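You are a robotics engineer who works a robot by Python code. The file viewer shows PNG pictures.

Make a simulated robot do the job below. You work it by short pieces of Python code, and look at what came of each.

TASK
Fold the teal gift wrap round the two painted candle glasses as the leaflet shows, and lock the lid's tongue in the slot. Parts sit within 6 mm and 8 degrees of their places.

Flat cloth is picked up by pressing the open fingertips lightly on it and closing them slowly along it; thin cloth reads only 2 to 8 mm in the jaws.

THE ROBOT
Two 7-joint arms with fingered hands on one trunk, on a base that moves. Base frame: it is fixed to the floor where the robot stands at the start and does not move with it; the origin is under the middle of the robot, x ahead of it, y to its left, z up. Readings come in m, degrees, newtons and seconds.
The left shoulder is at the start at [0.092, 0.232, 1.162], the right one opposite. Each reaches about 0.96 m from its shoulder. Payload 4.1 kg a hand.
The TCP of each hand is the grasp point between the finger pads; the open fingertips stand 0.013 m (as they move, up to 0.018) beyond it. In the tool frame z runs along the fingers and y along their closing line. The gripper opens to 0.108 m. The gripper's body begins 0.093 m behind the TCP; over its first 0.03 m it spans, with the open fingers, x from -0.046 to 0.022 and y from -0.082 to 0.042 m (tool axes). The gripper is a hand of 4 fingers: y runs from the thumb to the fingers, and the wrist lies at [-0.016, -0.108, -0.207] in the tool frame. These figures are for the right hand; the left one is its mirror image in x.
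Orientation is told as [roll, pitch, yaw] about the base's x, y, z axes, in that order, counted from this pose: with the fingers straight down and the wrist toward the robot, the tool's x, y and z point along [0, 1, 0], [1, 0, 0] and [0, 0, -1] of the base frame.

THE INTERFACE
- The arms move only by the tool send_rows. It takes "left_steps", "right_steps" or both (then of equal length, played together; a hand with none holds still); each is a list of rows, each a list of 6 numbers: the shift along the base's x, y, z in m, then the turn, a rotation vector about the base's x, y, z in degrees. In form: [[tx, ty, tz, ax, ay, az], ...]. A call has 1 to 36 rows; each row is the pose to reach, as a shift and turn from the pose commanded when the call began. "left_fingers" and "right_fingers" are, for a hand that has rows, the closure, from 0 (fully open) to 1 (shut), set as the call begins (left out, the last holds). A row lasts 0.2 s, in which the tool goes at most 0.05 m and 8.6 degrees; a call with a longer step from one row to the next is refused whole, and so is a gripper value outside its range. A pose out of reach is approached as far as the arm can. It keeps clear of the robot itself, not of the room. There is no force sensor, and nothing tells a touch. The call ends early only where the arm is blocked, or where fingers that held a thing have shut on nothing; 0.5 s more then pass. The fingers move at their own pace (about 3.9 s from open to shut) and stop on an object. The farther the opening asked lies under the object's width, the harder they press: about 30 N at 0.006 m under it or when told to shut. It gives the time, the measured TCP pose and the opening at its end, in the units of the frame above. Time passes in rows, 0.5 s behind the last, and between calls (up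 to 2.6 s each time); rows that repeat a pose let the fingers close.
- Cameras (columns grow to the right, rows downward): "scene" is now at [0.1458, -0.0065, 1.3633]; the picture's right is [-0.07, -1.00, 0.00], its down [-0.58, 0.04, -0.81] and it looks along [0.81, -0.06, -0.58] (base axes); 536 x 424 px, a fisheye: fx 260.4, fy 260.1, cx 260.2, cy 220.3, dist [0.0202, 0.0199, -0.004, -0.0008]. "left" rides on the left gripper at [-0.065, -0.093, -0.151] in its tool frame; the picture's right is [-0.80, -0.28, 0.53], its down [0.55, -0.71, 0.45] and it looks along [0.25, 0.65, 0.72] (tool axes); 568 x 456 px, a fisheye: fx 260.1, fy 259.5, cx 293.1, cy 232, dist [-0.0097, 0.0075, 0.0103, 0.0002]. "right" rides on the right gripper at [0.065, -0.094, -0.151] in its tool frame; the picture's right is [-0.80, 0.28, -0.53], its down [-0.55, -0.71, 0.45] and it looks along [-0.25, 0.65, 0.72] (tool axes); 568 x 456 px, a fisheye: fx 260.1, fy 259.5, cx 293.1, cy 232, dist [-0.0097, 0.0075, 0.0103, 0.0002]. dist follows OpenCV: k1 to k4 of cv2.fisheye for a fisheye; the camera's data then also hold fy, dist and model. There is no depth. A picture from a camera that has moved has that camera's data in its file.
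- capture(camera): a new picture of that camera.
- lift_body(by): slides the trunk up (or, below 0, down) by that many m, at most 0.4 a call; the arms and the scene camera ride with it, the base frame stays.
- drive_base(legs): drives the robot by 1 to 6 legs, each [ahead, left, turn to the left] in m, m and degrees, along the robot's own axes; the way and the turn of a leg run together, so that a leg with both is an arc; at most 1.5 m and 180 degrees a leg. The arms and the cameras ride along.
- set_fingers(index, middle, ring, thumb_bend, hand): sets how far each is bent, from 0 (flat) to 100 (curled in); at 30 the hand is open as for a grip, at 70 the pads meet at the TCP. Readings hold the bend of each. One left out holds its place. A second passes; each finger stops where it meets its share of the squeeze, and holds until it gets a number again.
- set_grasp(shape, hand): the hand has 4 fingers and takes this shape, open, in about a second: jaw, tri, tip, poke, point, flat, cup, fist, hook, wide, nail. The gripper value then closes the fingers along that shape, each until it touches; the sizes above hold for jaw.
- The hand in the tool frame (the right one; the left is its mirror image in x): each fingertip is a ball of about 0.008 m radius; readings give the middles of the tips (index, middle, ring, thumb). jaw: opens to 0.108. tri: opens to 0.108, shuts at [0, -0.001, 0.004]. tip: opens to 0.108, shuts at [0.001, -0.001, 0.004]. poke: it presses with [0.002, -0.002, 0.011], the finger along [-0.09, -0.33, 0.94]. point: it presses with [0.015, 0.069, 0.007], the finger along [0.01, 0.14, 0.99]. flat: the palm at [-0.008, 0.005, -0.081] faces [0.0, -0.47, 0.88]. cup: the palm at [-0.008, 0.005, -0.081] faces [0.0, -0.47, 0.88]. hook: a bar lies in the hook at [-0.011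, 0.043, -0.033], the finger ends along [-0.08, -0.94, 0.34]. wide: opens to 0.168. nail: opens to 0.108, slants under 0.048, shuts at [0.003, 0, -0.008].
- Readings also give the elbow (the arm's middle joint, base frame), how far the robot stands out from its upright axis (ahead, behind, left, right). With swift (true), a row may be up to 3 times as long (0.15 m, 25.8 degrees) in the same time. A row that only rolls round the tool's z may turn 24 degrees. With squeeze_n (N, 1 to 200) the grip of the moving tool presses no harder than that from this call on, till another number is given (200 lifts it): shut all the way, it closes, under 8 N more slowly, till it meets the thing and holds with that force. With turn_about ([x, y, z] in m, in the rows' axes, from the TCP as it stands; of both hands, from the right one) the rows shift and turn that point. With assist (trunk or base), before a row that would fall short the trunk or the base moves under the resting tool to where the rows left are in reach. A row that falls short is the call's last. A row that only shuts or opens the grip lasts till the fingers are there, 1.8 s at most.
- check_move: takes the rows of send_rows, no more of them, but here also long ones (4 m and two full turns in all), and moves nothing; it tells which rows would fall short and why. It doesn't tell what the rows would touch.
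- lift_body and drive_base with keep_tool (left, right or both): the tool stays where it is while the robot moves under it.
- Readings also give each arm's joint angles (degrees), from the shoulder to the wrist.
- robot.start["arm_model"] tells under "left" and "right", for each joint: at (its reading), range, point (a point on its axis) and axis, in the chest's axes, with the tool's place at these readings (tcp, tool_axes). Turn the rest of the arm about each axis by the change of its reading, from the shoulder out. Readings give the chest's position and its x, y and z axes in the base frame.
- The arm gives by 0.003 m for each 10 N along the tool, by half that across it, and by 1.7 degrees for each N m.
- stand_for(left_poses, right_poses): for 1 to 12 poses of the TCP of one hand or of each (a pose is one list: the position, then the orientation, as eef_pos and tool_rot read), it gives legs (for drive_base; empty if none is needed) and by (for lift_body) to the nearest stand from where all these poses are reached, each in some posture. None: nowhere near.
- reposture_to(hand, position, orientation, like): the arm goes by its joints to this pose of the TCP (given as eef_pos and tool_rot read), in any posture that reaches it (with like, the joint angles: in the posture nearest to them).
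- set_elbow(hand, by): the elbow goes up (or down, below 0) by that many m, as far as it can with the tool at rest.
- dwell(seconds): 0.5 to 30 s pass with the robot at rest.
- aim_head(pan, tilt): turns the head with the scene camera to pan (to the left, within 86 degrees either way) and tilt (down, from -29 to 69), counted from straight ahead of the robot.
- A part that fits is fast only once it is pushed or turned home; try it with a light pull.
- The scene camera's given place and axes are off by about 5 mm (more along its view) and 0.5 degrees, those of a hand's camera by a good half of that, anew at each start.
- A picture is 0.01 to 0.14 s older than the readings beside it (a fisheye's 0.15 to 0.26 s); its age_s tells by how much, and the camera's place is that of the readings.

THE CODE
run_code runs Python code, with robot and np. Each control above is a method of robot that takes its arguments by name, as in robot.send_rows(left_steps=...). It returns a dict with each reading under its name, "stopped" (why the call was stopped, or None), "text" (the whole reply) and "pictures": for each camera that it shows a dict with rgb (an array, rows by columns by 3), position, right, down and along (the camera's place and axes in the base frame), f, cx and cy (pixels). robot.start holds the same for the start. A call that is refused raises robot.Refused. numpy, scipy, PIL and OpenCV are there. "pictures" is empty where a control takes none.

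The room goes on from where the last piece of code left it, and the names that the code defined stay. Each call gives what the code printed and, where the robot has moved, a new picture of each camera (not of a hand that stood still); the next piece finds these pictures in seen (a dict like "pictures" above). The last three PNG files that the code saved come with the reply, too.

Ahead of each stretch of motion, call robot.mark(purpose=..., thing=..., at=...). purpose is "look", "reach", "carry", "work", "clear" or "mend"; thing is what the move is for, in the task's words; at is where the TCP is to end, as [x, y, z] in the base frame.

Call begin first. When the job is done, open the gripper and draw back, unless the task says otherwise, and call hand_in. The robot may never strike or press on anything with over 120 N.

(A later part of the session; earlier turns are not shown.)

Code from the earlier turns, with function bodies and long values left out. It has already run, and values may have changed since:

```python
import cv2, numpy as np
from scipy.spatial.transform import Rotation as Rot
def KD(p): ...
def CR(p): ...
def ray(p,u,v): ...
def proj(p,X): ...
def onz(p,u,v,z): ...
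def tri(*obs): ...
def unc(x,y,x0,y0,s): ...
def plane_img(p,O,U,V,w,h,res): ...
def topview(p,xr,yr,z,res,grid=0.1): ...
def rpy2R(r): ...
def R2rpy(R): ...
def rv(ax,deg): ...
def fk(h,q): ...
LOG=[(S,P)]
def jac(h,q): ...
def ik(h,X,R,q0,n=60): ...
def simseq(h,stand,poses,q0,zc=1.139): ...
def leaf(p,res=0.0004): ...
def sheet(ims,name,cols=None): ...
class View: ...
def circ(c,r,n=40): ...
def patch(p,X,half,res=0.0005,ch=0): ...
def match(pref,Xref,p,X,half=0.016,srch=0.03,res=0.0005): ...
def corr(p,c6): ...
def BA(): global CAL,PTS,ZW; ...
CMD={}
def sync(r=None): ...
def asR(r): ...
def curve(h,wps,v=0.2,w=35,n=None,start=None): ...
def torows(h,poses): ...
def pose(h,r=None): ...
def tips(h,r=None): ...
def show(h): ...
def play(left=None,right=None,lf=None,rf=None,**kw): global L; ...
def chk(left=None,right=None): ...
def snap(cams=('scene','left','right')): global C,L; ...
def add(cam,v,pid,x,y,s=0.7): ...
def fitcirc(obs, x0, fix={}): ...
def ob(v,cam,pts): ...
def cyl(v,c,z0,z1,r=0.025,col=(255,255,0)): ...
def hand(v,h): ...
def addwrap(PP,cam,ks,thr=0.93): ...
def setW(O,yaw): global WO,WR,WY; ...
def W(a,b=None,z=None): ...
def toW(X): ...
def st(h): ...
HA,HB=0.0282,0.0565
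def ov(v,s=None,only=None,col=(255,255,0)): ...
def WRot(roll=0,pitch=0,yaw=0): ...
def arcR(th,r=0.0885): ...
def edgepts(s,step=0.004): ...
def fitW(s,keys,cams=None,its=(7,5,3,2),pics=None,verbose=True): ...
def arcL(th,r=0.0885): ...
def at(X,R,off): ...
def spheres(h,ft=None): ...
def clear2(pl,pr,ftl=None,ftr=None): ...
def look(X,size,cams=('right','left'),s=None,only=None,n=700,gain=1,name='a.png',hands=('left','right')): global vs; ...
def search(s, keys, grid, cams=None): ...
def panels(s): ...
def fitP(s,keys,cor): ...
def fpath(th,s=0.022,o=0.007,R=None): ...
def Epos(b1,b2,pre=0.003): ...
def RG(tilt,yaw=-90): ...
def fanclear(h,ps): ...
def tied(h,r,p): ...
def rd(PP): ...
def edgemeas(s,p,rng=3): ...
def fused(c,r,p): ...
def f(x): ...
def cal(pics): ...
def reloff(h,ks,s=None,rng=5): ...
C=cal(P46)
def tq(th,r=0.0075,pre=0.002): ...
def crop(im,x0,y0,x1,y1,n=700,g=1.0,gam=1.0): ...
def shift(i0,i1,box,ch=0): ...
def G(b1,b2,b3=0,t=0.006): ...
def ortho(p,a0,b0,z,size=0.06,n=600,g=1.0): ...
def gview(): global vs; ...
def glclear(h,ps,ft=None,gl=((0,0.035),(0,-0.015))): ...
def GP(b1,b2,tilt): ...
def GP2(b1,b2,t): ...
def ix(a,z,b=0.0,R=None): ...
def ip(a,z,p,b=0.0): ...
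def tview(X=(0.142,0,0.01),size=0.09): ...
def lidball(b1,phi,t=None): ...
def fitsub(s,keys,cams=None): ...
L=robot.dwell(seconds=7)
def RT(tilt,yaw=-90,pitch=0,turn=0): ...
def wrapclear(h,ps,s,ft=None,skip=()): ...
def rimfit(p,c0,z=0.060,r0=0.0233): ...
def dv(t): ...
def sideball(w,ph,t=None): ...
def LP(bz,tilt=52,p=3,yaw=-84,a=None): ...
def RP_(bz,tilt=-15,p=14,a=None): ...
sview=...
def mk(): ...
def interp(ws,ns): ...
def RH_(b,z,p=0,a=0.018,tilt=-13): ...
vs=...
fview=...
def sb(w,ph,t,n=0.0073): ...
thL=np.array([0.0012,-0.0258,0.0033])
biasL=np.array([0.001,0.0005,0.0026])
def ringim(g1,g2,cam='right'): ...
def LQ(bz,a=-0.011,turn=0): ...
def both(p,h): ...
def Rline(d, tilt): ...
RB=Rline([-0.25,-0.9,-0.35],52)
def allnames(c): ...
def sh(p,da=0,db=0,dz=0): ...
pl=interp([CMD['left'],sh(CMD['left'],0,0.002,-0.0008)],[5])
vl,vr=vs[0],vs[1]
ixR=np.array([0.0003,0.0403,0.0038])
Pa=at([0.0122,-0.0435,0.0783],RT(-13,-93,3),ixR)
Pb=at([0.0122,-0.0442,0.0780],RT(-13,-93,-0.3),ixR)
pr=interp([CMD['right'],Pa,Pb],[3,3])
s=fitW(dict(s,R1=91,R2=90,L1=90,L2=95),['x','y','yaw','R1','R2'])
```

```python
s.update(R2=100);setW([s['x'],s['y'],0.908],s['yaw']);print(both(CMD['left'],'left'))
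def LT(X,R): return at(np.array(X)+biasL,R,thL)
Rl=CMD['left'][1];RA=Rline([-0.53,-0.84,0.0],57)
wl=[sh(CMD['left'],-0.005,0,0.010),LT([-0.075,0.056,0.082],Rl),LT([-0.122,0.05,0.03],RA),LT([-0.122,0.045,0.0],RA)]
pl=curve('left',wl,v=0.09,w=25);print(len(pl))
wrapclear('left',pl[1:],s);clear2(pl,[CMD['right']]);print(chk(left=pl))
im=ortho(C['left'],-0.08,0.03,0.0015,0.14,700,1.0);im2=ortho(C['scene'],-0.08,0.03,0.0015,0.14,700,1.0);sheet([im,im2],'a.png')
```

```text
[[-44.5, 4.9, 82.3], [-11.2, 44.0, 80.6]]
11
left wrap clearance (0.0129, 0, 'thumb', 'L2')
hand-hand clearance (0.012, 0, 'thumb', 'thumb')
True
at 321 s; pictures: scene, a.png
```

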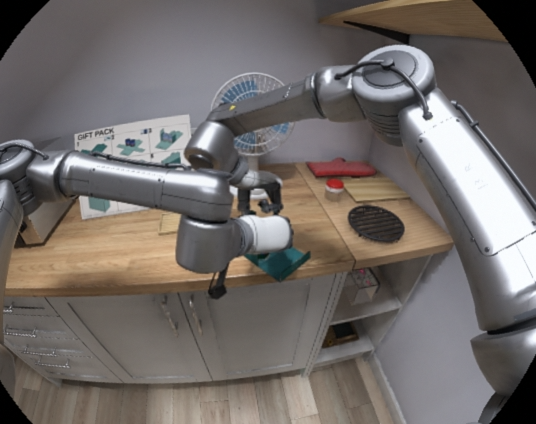

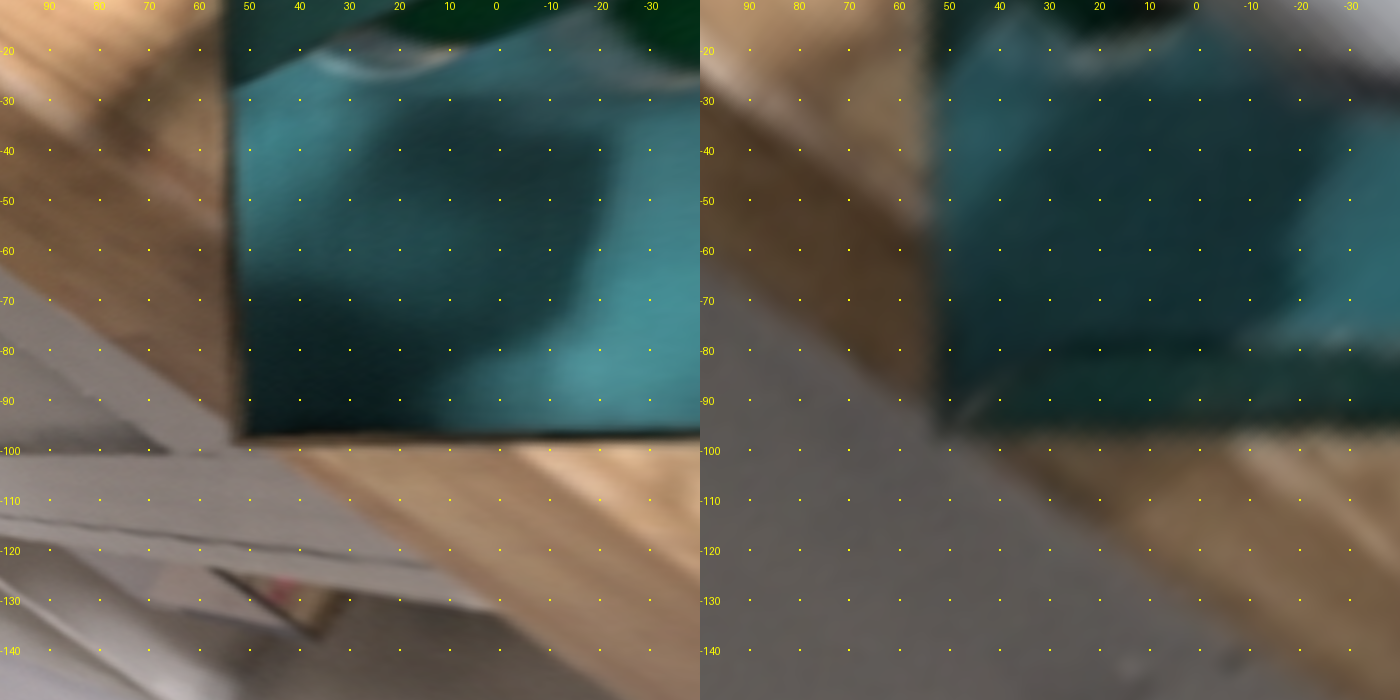

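```python
robot.mark(purpose='reach',thing="gift wrap's slotted front wall",at=pl[-1][0].tolist())
play(pl,None);snap();st('left');st('right')
s=fitW(s,['x','y','yaw','R1','R2','L1','L2'])
sview(0.26)
```

```text
left t 324.3 [0.5901 0.0021 0.9084] [57.1, -0.1, -65.9] err mm [-2.2 -2.2 -3. ] w 0.036 bend [57.0, 93.0, 95.0, 57.0] q [94.7, 21.3, -89.3, 123.7, -160.3, 81.1, -144.6] elbow v,z 0.14 1.19 stopped None
left TCP w [-140.7   26.1    0.4] tips w [[-151.7, 2.8, -1.5], [-170.9, 48.4, 36.5], [-168.1, 50.0, 56.2], [-124.7, 45.0, 1.0]] tool [[-0.0003, 0.0256, 0.0032], [0.01, -0.0036, -0.051], [0.0274, -0.0063, -0.0604], [0.0027, -0.0245, 0.003]]
right TCP w [14.9 -4.4 81.9] tips w [[12.4, -42.7, 78.4], [19.1, -1.1, 135.7], [3.2, 4.4, 147.8], [12.8, 34.8, 79.7]] tool [[0.0006, 0.0384, 0.004], [-0.0082, -0.0027, -0.0534], [-0.0267, -0.0072, -0.0616], [-0.0038, -0.039, 0.0026]]
{'x': 0.6924, 'y': 0.1026, 'yaw': 55.2, 'R1': 83.3, 'R2': 118.3, 'L1': 83.6, 'L2': 65.7} med res 0.35 {'base': 21, 'R1': 43, 'R2': 29, 'F1': 52, 'F2': 20, 'B1': 72, 'B2': 57, 'B3': 3, 'L1': 32, 'L2': 12}
at 324 s; pictures: scene, right, left, a.png
```

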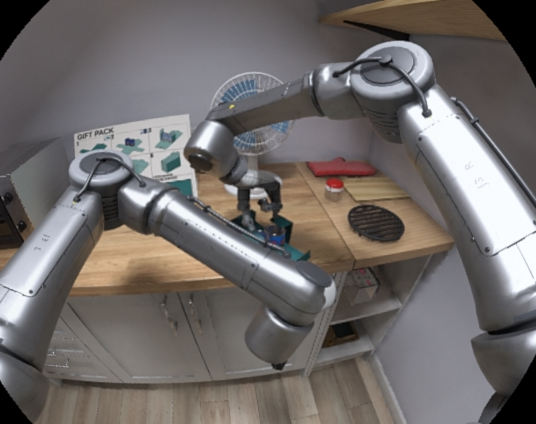

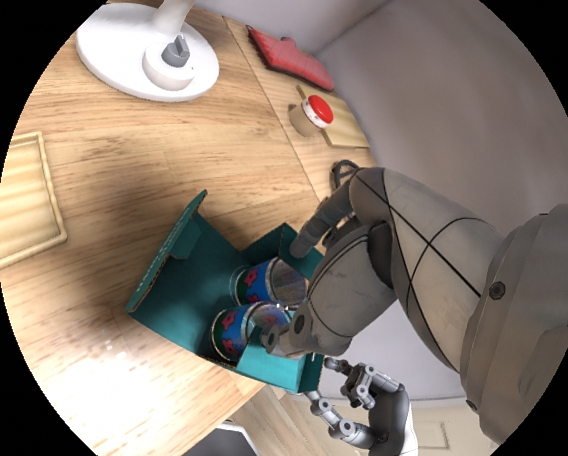

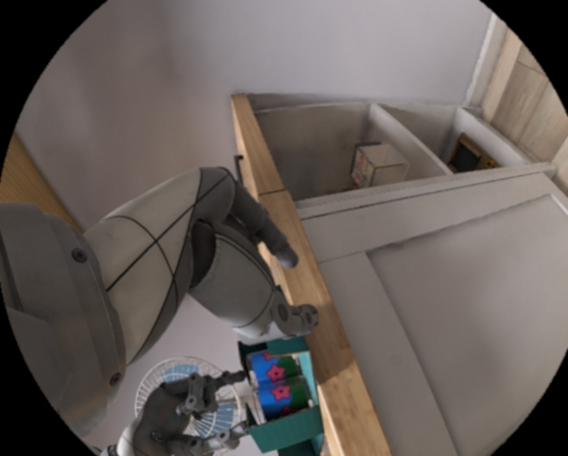

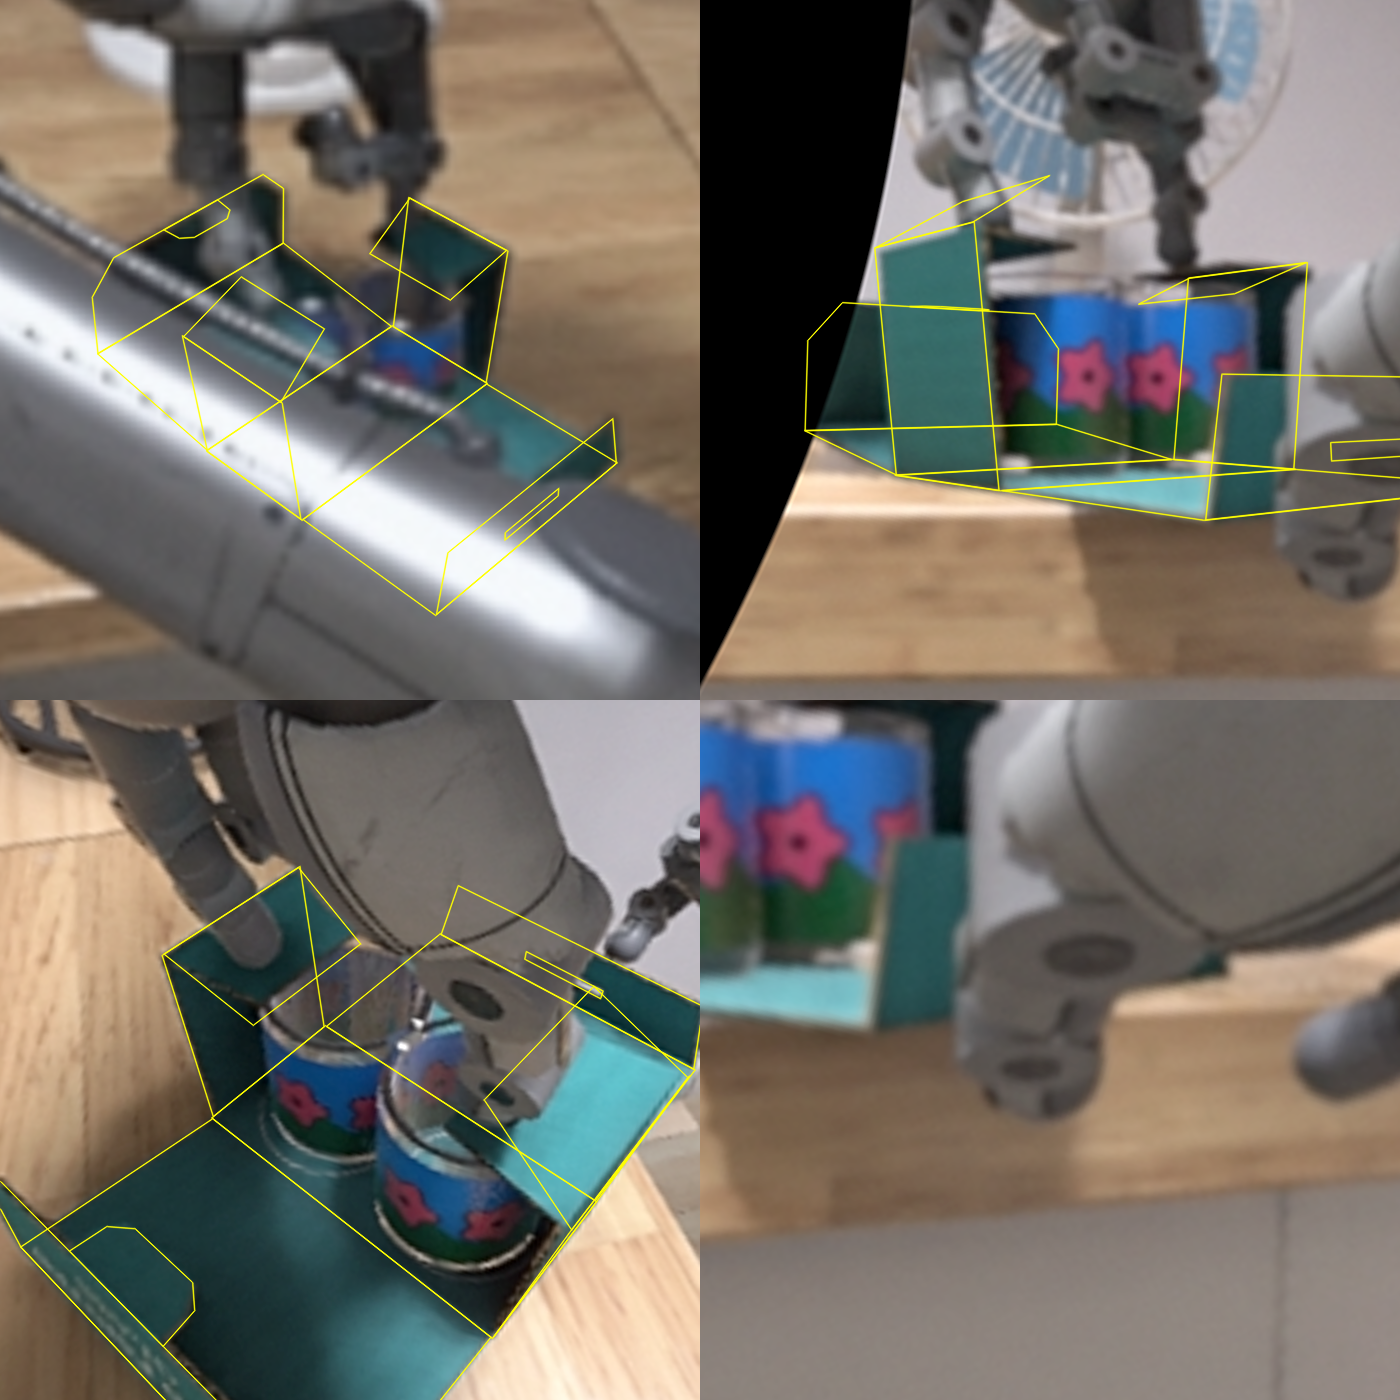

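```python
print([(round(l['time_s'],1),l['right_width'],l['right_bend']) for l,_ in LOG[-8:]])
fview(0.17)
```

```text
[(313.2, 0.0595, [48.0, 93.0, 95.0, 46.0]), (316.4, 0.0593, [49.0, 93.0, 95.0, 47.0]), (316.4, 0.0593, [49.0, 93.0, 95.0, 47.0]), (316.4, 0.0593, [49.0, 93.0, 95.0, 47.0]), (318.2, 0.0588, [49.0, 93.0, 95.0, 48.0]), (319.7, 0.0591, [48.0, 93.0, 95.0, 48.0]), (321.4, 0.0675, [46.0, 93.0, 95.0, 44.0]), (324.3, 0.0635, [47.0, 94.0, 96.0, 45.0])]
at 324 s; pictures: a.png
```

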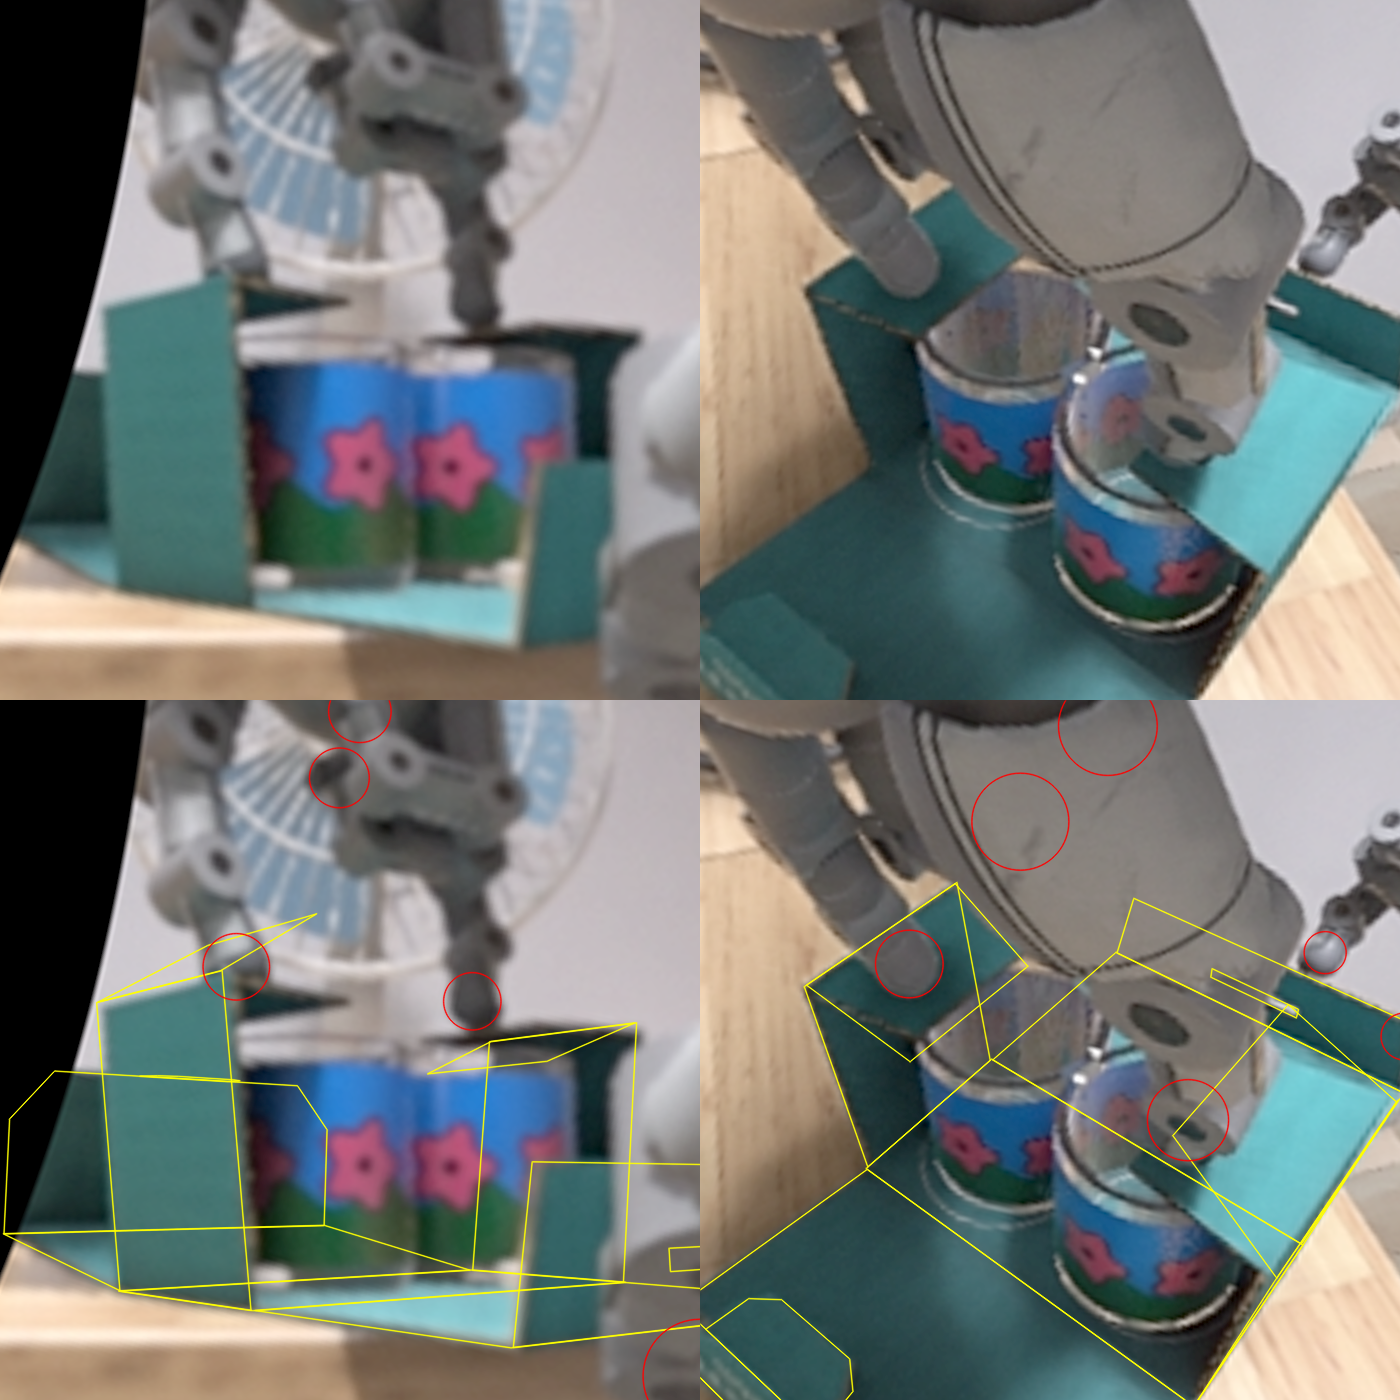

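```python
def sidefit():
    global s
    s=fitW(dict(s,R2=185-s['R1'],L2=183-s['L1']),['x','y','yaw','R1'],verbose=False);print({k:round(s[k],4) for k in('x','y','yaw','R1')})
snap();print(L['time_s'],L['right_width'],L['right_bend']);st('right');s['L1']=85.5;sidefit()
for l,raw in LOG[-6:]:
    c=cal(raw);print(l['time_s']);rimfit(c['right'],(-0.004,-0.026));rimfit(c['right'],(0.001,0.023))
fview()
```

```text
324.3 0.0635 [47.0, 94.0, 96.0, 45.0]
right TCP w [14.9 -4.4 81.9] tips w [[12.4, -42.7, 78.4], [19.1, -1.1, 135.7], [3.2, 4.4, 147.8], [12.8, 34.8, 79.7]] tool [[0.0006, 0.0384, 0.004], [-0.0082, -0.0027, -0.0534], [-0.0267, -0.0072, -0.0616], [-0.0038, -0.039, 0.0026]]
{'x': 0.6922, 'y': 0.1028, 'yaw': 55.1147, 'R1': 83.1281}
316.4
rim [ -4.4 -26.4] 23.3 17.1
rim [ 0.6 22.3] 23.3 3.5
318.2
rim [ -4.7 -24.3] 23.3 23.9
rim [ 0.6 23.3] 22.8 6.7
319.7
rim [ -3.  -25.7] 22.8 11.2
rim [ 2.  22.3] 23.3 7.5
321.4
rim [ -4.  -24.3] 22.8 5.3
rim [ 0.3 24. ] 23.8 5.9
324.3
rim [ -4.  -24.6] 23.3 6.1
rim [ 1. 24.] 23.3 8.3
324.3
rim [ -4.  -24.6] 23.3 6.3
rim [ 1. 24.] 23.3 8.2
at 324 s; pictures: a.png
```

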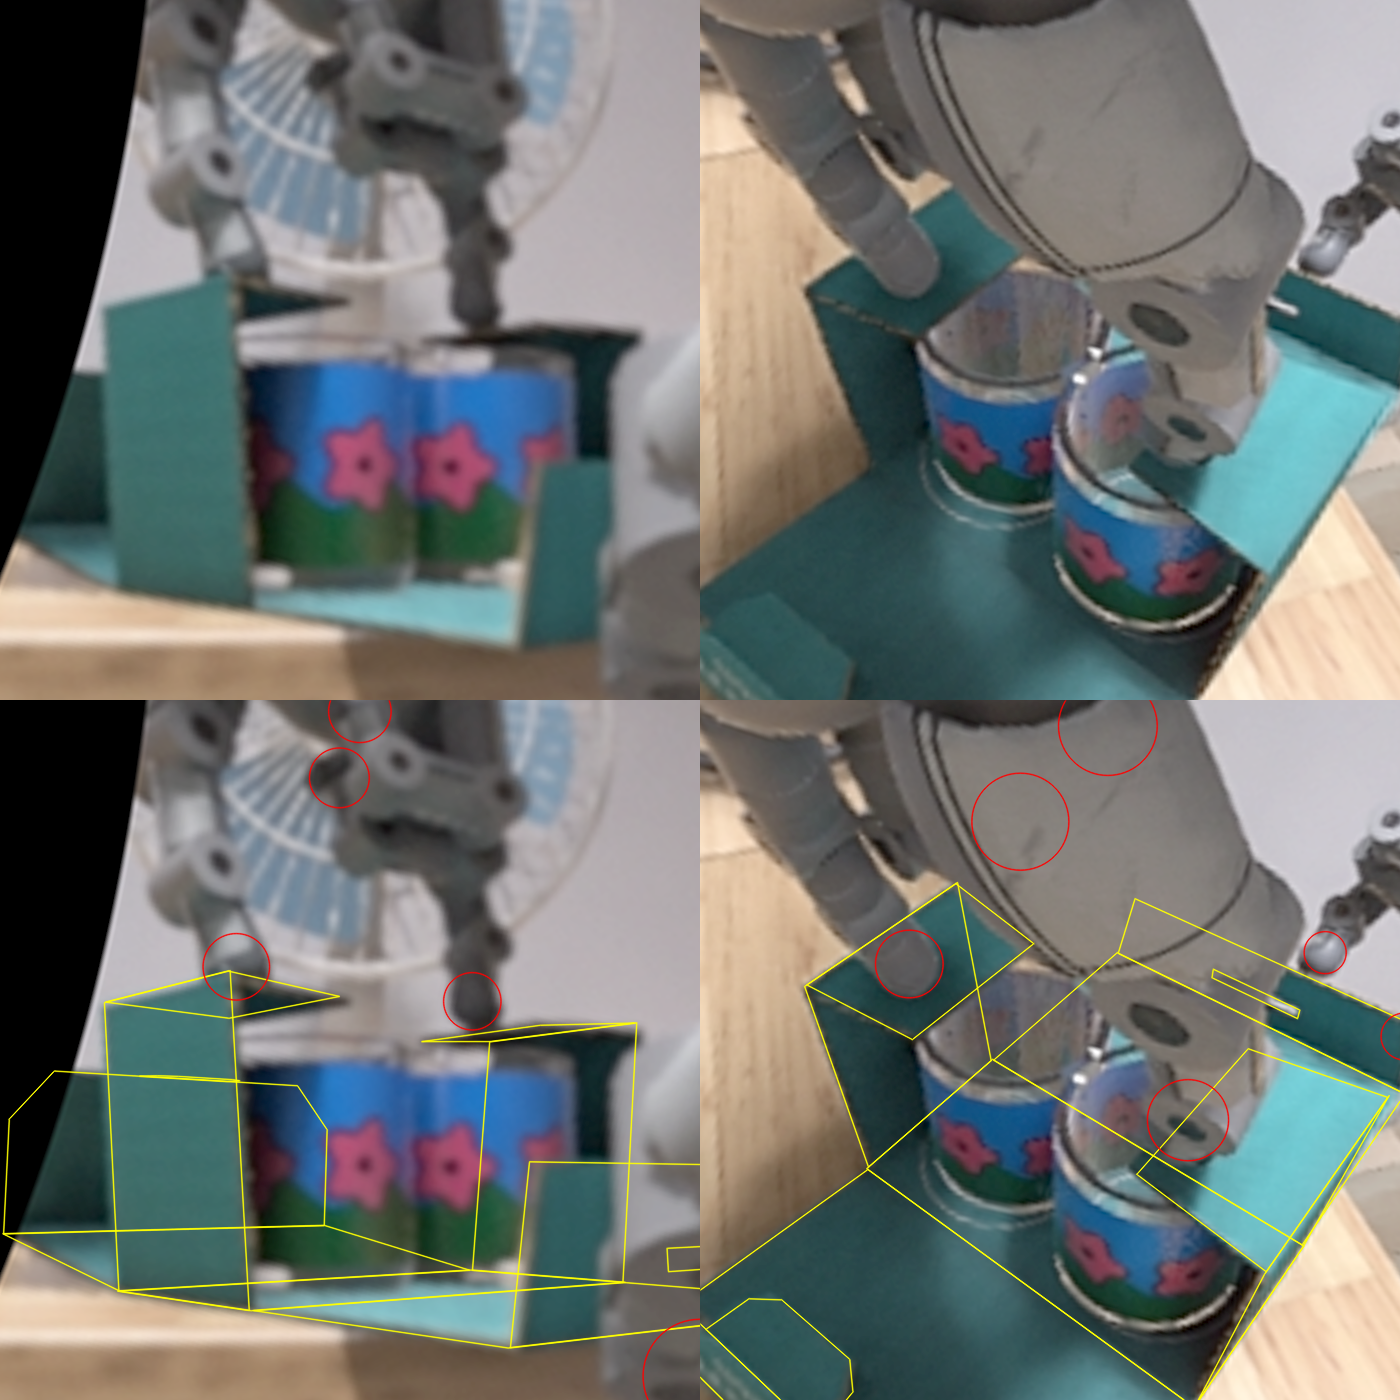

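```python
setW([s['x'],s['y'],0.908],s['yaw']);biasL=np.array([0.003,-0.0005,0.003]);thL=np.array([0.0018,-0.0253,0.003])
from scipy.spatial.transform import Slerp
def mixR(A,B,u): return Slerp([0,1],Rot.from_matrix([A,B]))(float(np.clip(u,0,1))).as_matrix()
def fball(w,b):
    c,sn=np.cos(np.radians(w)),np.sin(np.radians(w));ss=max(0.0708+0.002*c-0.011*sn,0.0627);nn=max(0.00075+0.002*sn+0.011*c,0.0084)
    return np.array([-HA-ss*c-nn*sn,b,0.003+ss*sn-nn*c])
def FP(w,b=0.04): return LT(fball(w,b),mixR(RA,RB,(w-8)/70))
ws=[CMD['left'],LT([-0.113,0.042,-0.011],RA),LT([-0.102,0.04,-0.0125],RA)]+[FP(w) for w in(3,12,24,36,45)]
pl=interp(ws,[2,2,2,3,4,4,3]);full=pl+[FP(w) for w in(55,65,75,85,90)]+[LT([-0.025,0.049,0.083],RB)]
print(chk(left=full));clear2(full,[CMD['right']])
def ctrclear(h,ps):
    c,r_,n_=spheres(h);best=(9,)
    for i,(p,R) in enumerate(ps):
        X=toW(p+c@R.T);de=(-0.101+0.676*X[:,1]-X[:,0])*0.828;dz=X[:,2]-0.0015
        D=np.where((de<0)&(dz<0),np.maximum(de,dz),np.hypot(np.maximum(de,0),np.maximum(dz,0)))-r_;best=min(best,(round(float(D.min()),4),i,n_[D.argmin()]))
    print(h,'counter clearance',best);return best[0]
ok=ctrclear('left',full)>0.005
for w in(10,30,50,70,90):wrapclear('left',[FP(w)],dict(s,F1=w))
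if ok and chk(left=full):
    robot.mark(purpose='work',thing="gift wrap's slotted front wall",at=pl[-1][0].tolist())
    play(pl,None);snap();st('left');st('right');print(L['right_width'])
    s=fitW(dict(s,F1=45),['x','y','yaw','R1','F1','F2'])
    sview(0.26)
```

```text
True
hand-hand clearance (0.02, 25, 'thumb', 'thumb')
left counter clearance (0.0087, 8, 'f0')
left wrap clearance (-0.0048, 0, 'thumb', 'F2')
left wrap clearance (-0.0035, 0, 'thumb', 'F2')
left wrap clearance (-0.0041, 0, 'thumb', 'F1')
left wrap clearance (-0.0046, 0, 'thumb', 'F1')
left wrap clearance (-0.0037, 0, 'thumb', 'F1')
left t 329.4 [0.6234 0.0364 0.9445] [54.2, 10.8, -57.5] err mm [-2.  -2.1 -3.7] w 0.0344 bend [57.0, 93.0, 95.0, 58.0] q [105.0, 23.3, -89.6, 112.9, -138.4, 76.3, -150.7] elbow v,z 0.13 1.26 stopped None
left TCP w [-93.8  18.5  36.5] tips w [[-101.1, -5.3, 29.6], [-128.0, 28.9, 74.4], [-126.0, 26.9, 94.2], [-80.9, 39.1, 41.5]] tool [[-0.0003, 0.0256, 0.0032], [0.01, -0.0036, -0.051], [0.0274, -0.0063, -0.0604], [0.0027, -0.0245, 0.003]]
right TCP w [14.7 -4.4 81.8] tips w [[11.9, -43.2, 79.1], [18.9, -1.2, 135.6], [3.0, 4.4, 147.7], [12.7, 34.7, 79.6]] tool [[0.0002, 0.0388, 0.0033], [-0.0082, -0.0027, -0.0534], [-0.0267, -0.0072, -0.0616], [-0.0038, -0.039, 0.0026]]
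0.0634
{'x': 0.6961, 'y': 0.1093, 'yaw': 54.0, 'R1': 73.3, 'F1': 41.2, 'F2': -4.6} med res 0.90 {'base': 29, 'L1': 51, 'F1': 32, 'B1': 83, 'B2': 46, 'B3': 4, 'R1': 20, 'L2': 13, 'F2': 2, 'R2': 7}
at 329 s; pictures: scene, left, a.png
```

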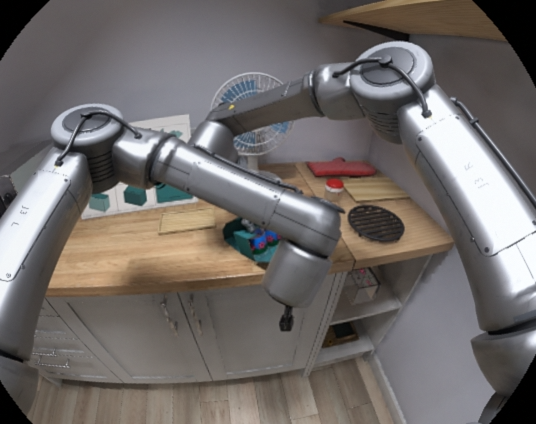

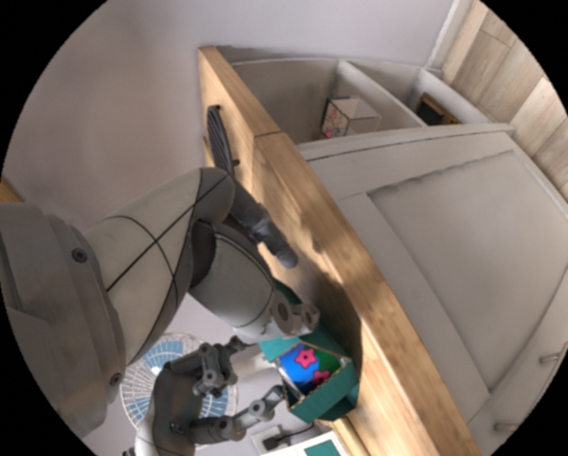

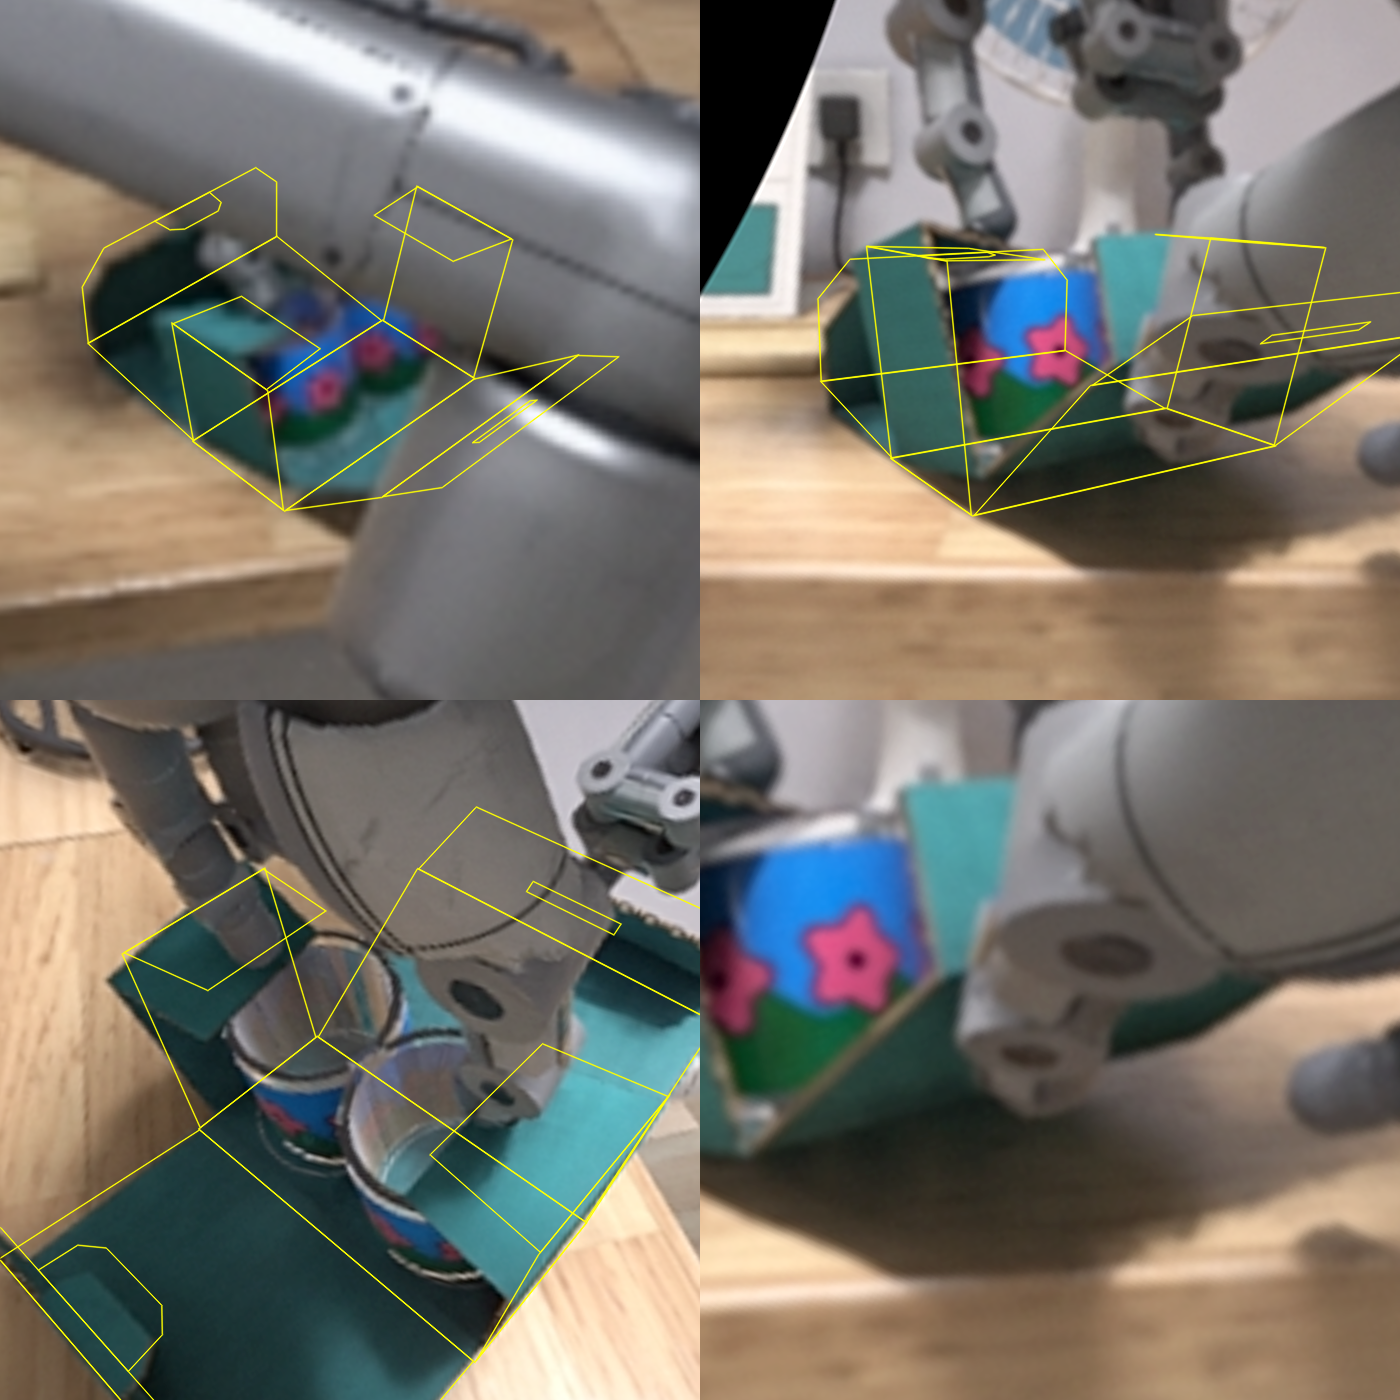

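```python
v0,v1,v2=vs[:3]
s=fitP(dict(s,F1=35,F2=90,pitch=12,R1=82,R2=100,L1=85,L2=98,B1=12),['x','y','z','yaw','pitch','F1','F2','L1','L2','R1','R2','B1'],
 [(v1,'L1',0,(277,478)),(v1,'L1',1,(225,222)),(v1,'L1',2,(156,265)),(v1,'L1',3,(191,455)),(v1,'F1',2,(416,358)),(v1,'F2',2,(395,236)),(v1,'B1',1,(126,408)),
  (v2,'R1',1,(107,280)),(v2,'R2',1,(208,342)),(v2,'R1',0,(200,428)),(v2,'L1',3,(478,655)),(v2,'L1',2,(508,601)),(v2,'L2',2,(383,515)),(v2,'B1',2,(18,570)),
  (v0,'L1',2,(152,316)),(v0,'L1',1,(246,350)),(v0,'L1',0,(281,482)),(v0,'B1',1,(92,365))])
print(toW([s['x'],s['y'],s['z']]))
def inpanel(X,k):
    v=panels(s)[k];e1=v[-1]-v[0];e1/=np.linalg.norm(e1);o=(v[0]+v[-1])/2;e2=v[1]-o;e2-=e1*(e2@e1);e2/=np.linalg.norm(e2);d=X-o
    return np.round(np.array([d@e1,d@e2,d@np.cross(e1,e2)])*1000,1)
print('index on R2 (toward front,t,n)',inpanel(tips('right')[0],'R2'),'thumb on L2 (toward back,t,n)',inpanel(tips('right')[3],'L2'),'LH thumb on F1',inpanel(tips('left')[3],'F1'))
sview(0.26)
```

```text
{'x': 0.6962, 'y': 0.1075, 'z': 0.9161, 'yaw': 54.4118, 'pitch': 11.8247, 'F1': 24.0491, 'F2': 87.9592, 'L1': 84.6325, 'L2': 116.8262, 'R1': 82.8349, 'R2': 102.303, 'B1': 12.3086} [-0.1 -0.5  0.  -0.4 -1.  -4.4  1.7  1.9 -1.   0.7 -0.3 -0.3 -0.6  0.5  0.   3.6 -2.1  0.5  0.6 -1.3  0.1 -1.  -1.1 -0.5  7.5 -0.9 -1.4  1.   0.3 -1.  -0.9
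  2.1  2.4  3.6  0.5 -0.7]
[ 0.0061 -0.0005  0.0081]
index on R2 (toward front,t,n) [ 8.3 21.9 -5.8] thumb on L2 (toward back,t,n) [ -8.6  24.1 -13.8] LH thumb on F1 [ 38.5  64.7 -12.7]
at 329 s; pictures: a.png
```

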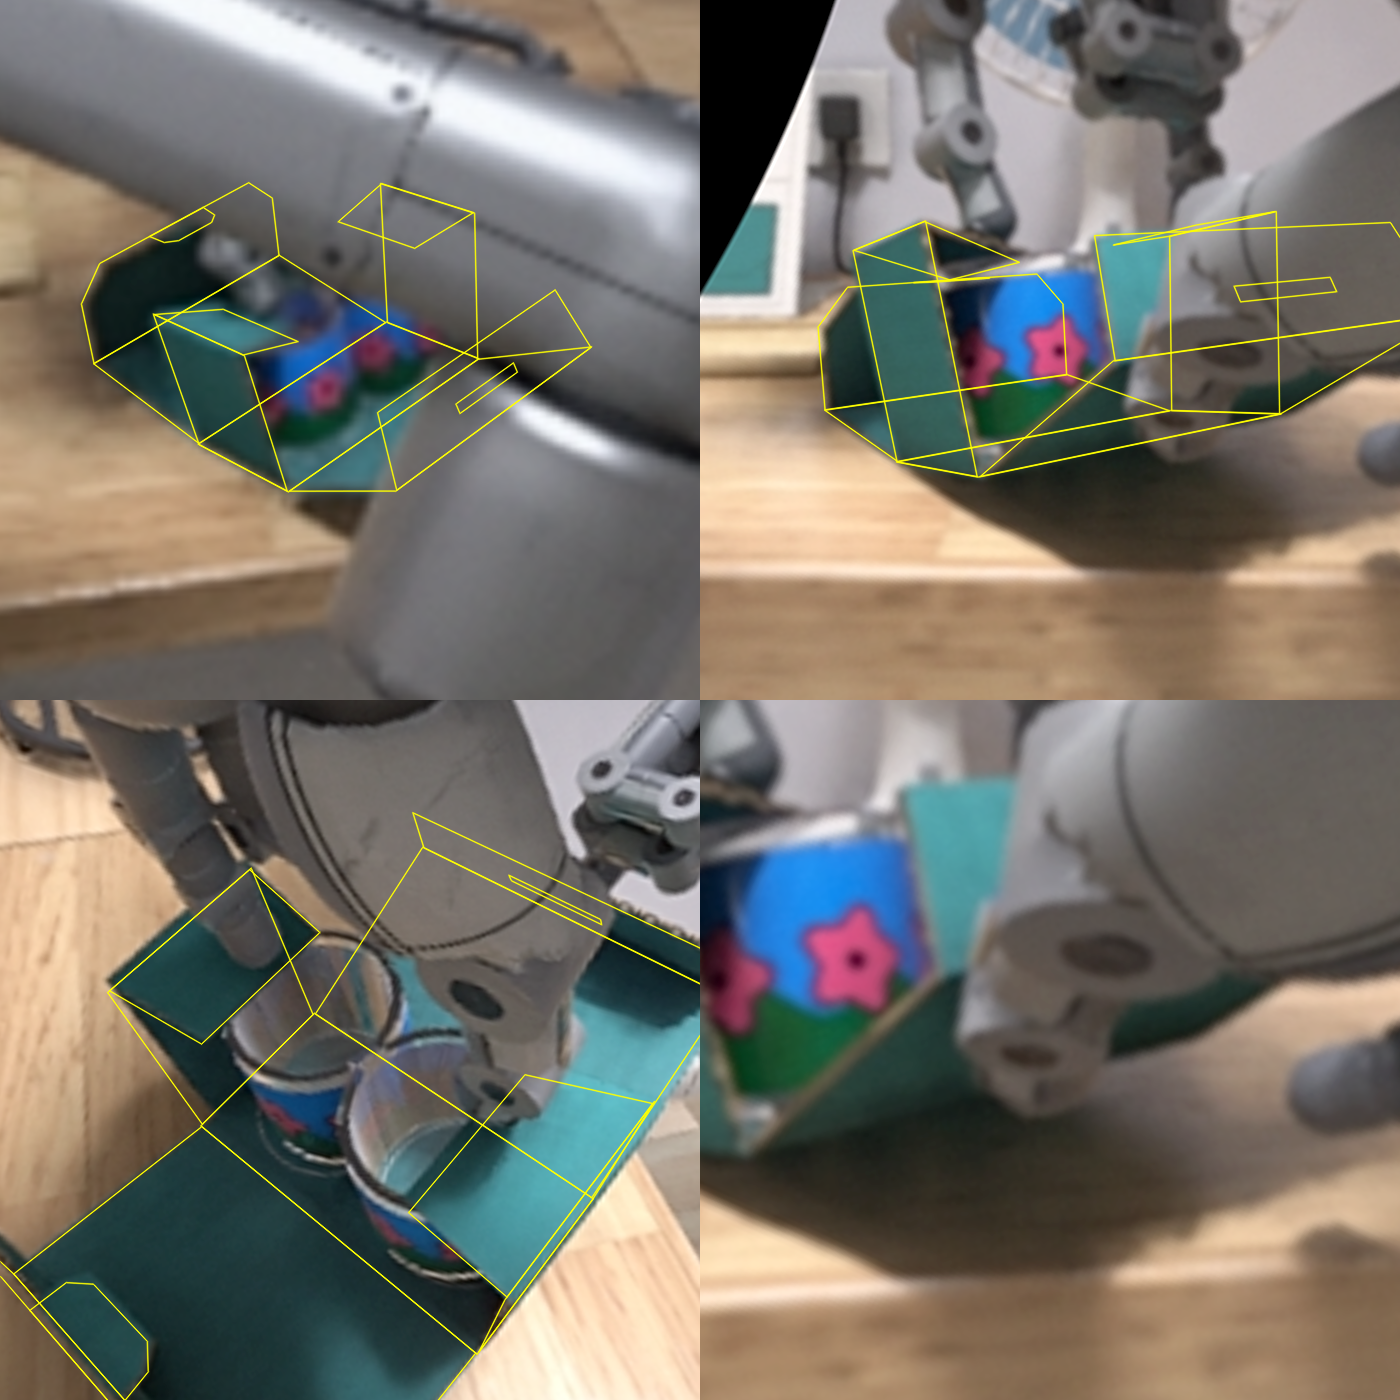

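```python
snap();print(L['time_s'])
vs=[View(C['left'],W(0.015,0.03,0.07),0.09,700,gain=1.6),View(C['right'],W(0.02,-0.03,0.065),0.1,700,gain=1.7),View(C['scene'],W(0.015,0.03,0.06),0.13,700,gain=1.5),View(C['right'],W(0.02,0.035,0.065),0.1,700,gain=1.5)]
sheet([v.im for v in vs],'a.png',2)
```

```text
329.4
at 329 s; pictures: a.png
```

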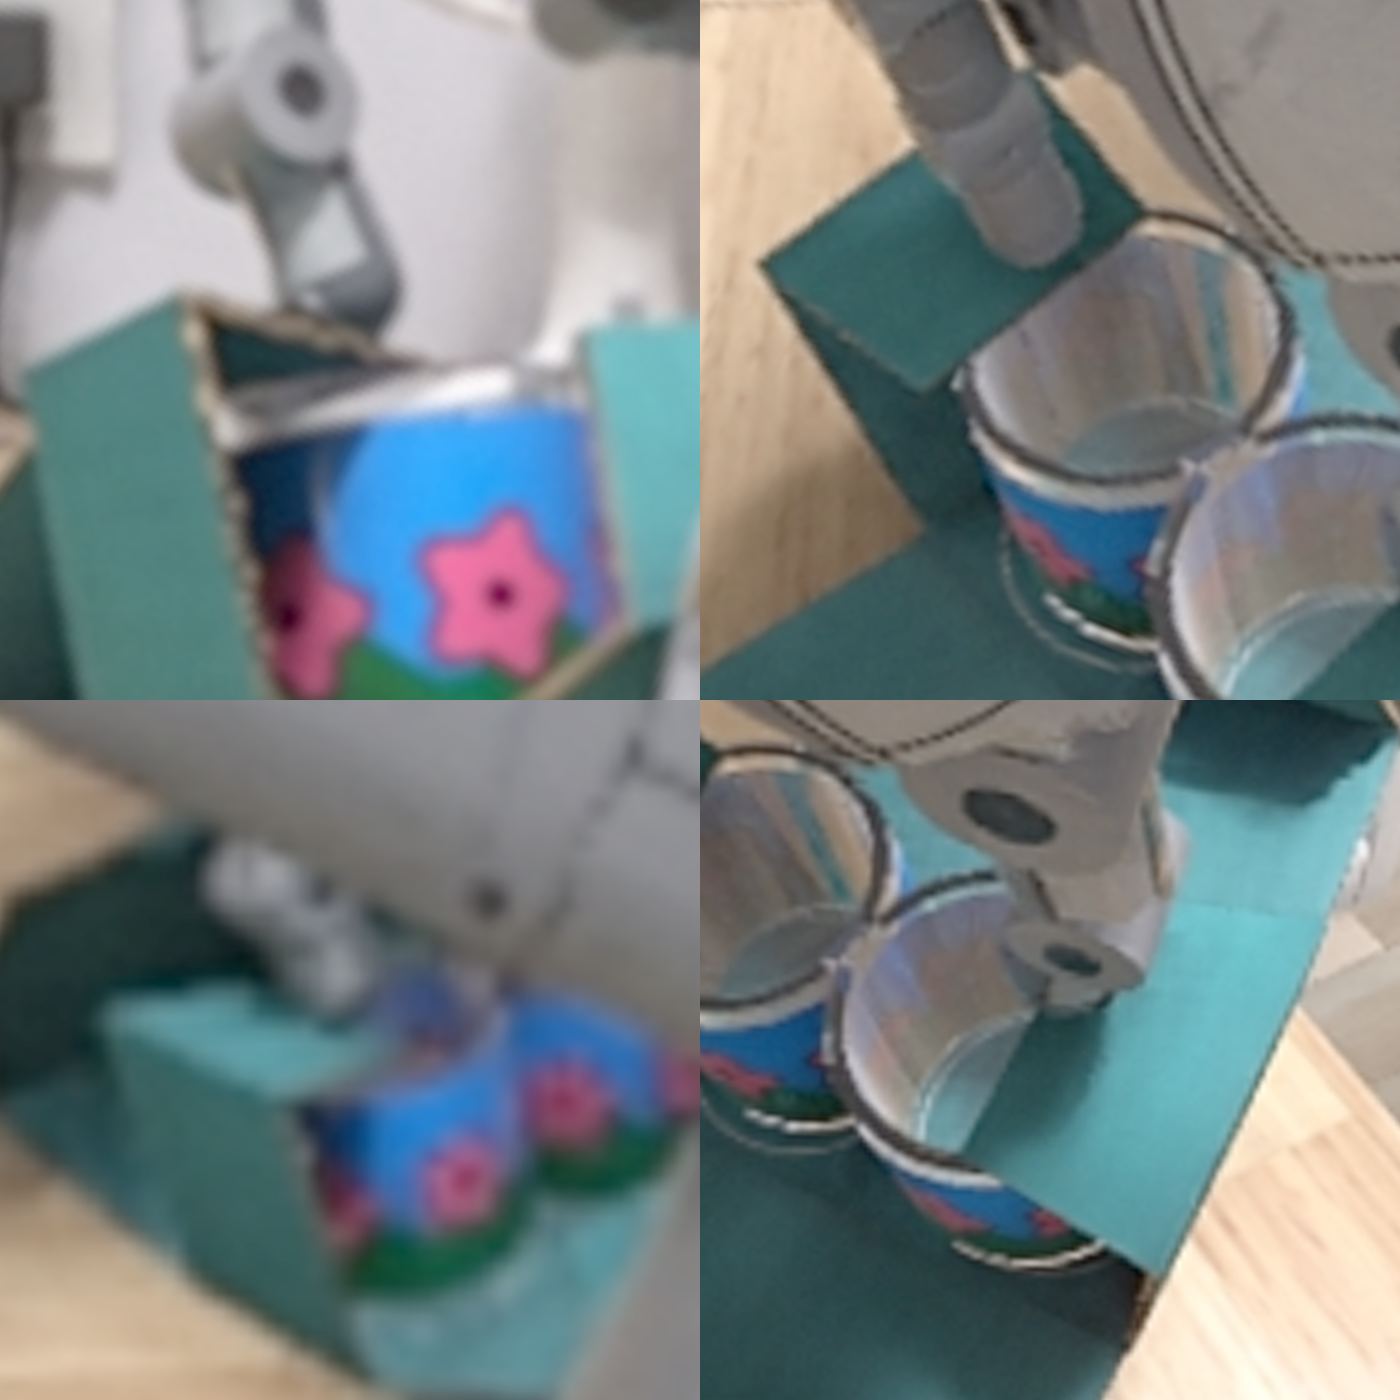

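```python
u0,u1,u2,u3=vs
cor=[(v1,'L1',0,(277,478)),(v1,'L1',1,(225,222)),(v1,'L1',3,(191,455)),(v1,'F1',2,(416,358)),(v1,'F2',2,(395,236)),(v1,'B1',1,(126,408)),
  (u1,'R1',1,(60,264)),(u1,'R2',1,(222,392)),(u1,'R2',2,(447,212)),(u1,'R1',2,(325,68)),(u1,'R1',0,(226,532)),(u3,'L1',3,(412,672)),(u3,'L1',2,(462,572)),(v2,'B1',2,(18,570)),
  (v0,'L1',2,(152,316)),(v0,'L1',1,(246,350)),(v0,'B1',1,(92,365)),(u0,'L1',1,(183,295)),(u0,'L2',1,(420,368))]
s=fitP(s,['x','y','z','yaw','pitch','roll','F1','F2','L1','L2','R1','R2','B1'],cor)
print('index on R2 (toward front,t,n)',inpanel(tips('right')[0],'R2'),'thumb on L2 (toward back,t,n)',inpanel(tips('right')[3],'L2'))
def tilted(fn):
    global WO,WR
    o,r=WO,WR;WR=rv([0,0,1],s['yaw'])@Rot.from_euler('xy',[s.get('roll',0),s.get('pitch',0)],degrees=True).as_matrix();WO=np.array([s['x'],s['y'],s['z']])-WR@[0,0,0.003]
    try:return fn()
    finally:WO,WR=o,r
def gl():
    g1=rimfit(C['right'],(-0.004,-0.025));g2=rimfit(C['right'],(0.001,0.024));ringim(g1,g2).save('a.png')
tilted(gl)
```

```text
{'x': 0.6951, 'y': 0.1066, 'z': 0.9165, 'yaw': 54.3161, 'pitch': 11.3129, 'roll': 0.0476, 'F1': 24.7615, 'F2': 89.0771, 'L1': 83.8651, 'L2': 113.5008, 'R1': 79.7036, 'R2': 113.7051, 'B1': 11.5348} [ 0.2 -0.3 -0.3 -0.6  1.8  1.7 -0.5  0.5 -0.3 -0.2 -0.4  0.4 -0.7  0.3 -1.1 -0.2  0.   0.3  1.6  0.4 -3.   1.1  2.1 -2.4 -0.3 -1.2 -0.2  0.   0.5 -0.3 -0.5
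  3.4  1.  -0.4  0.8 -0.9 -1.3 -0.1]
index on R2 (toward front,t,n) [  6.3  24.  -10.2] thumb on L2 (toward back,t,n) [ -6.7  26.2 -12.4]
rim [ -5.1 -25. ] 23.8 15.4
rim [ 0.6 24.7] 23.8 5.7
at 329 s; pictures: a.png
```

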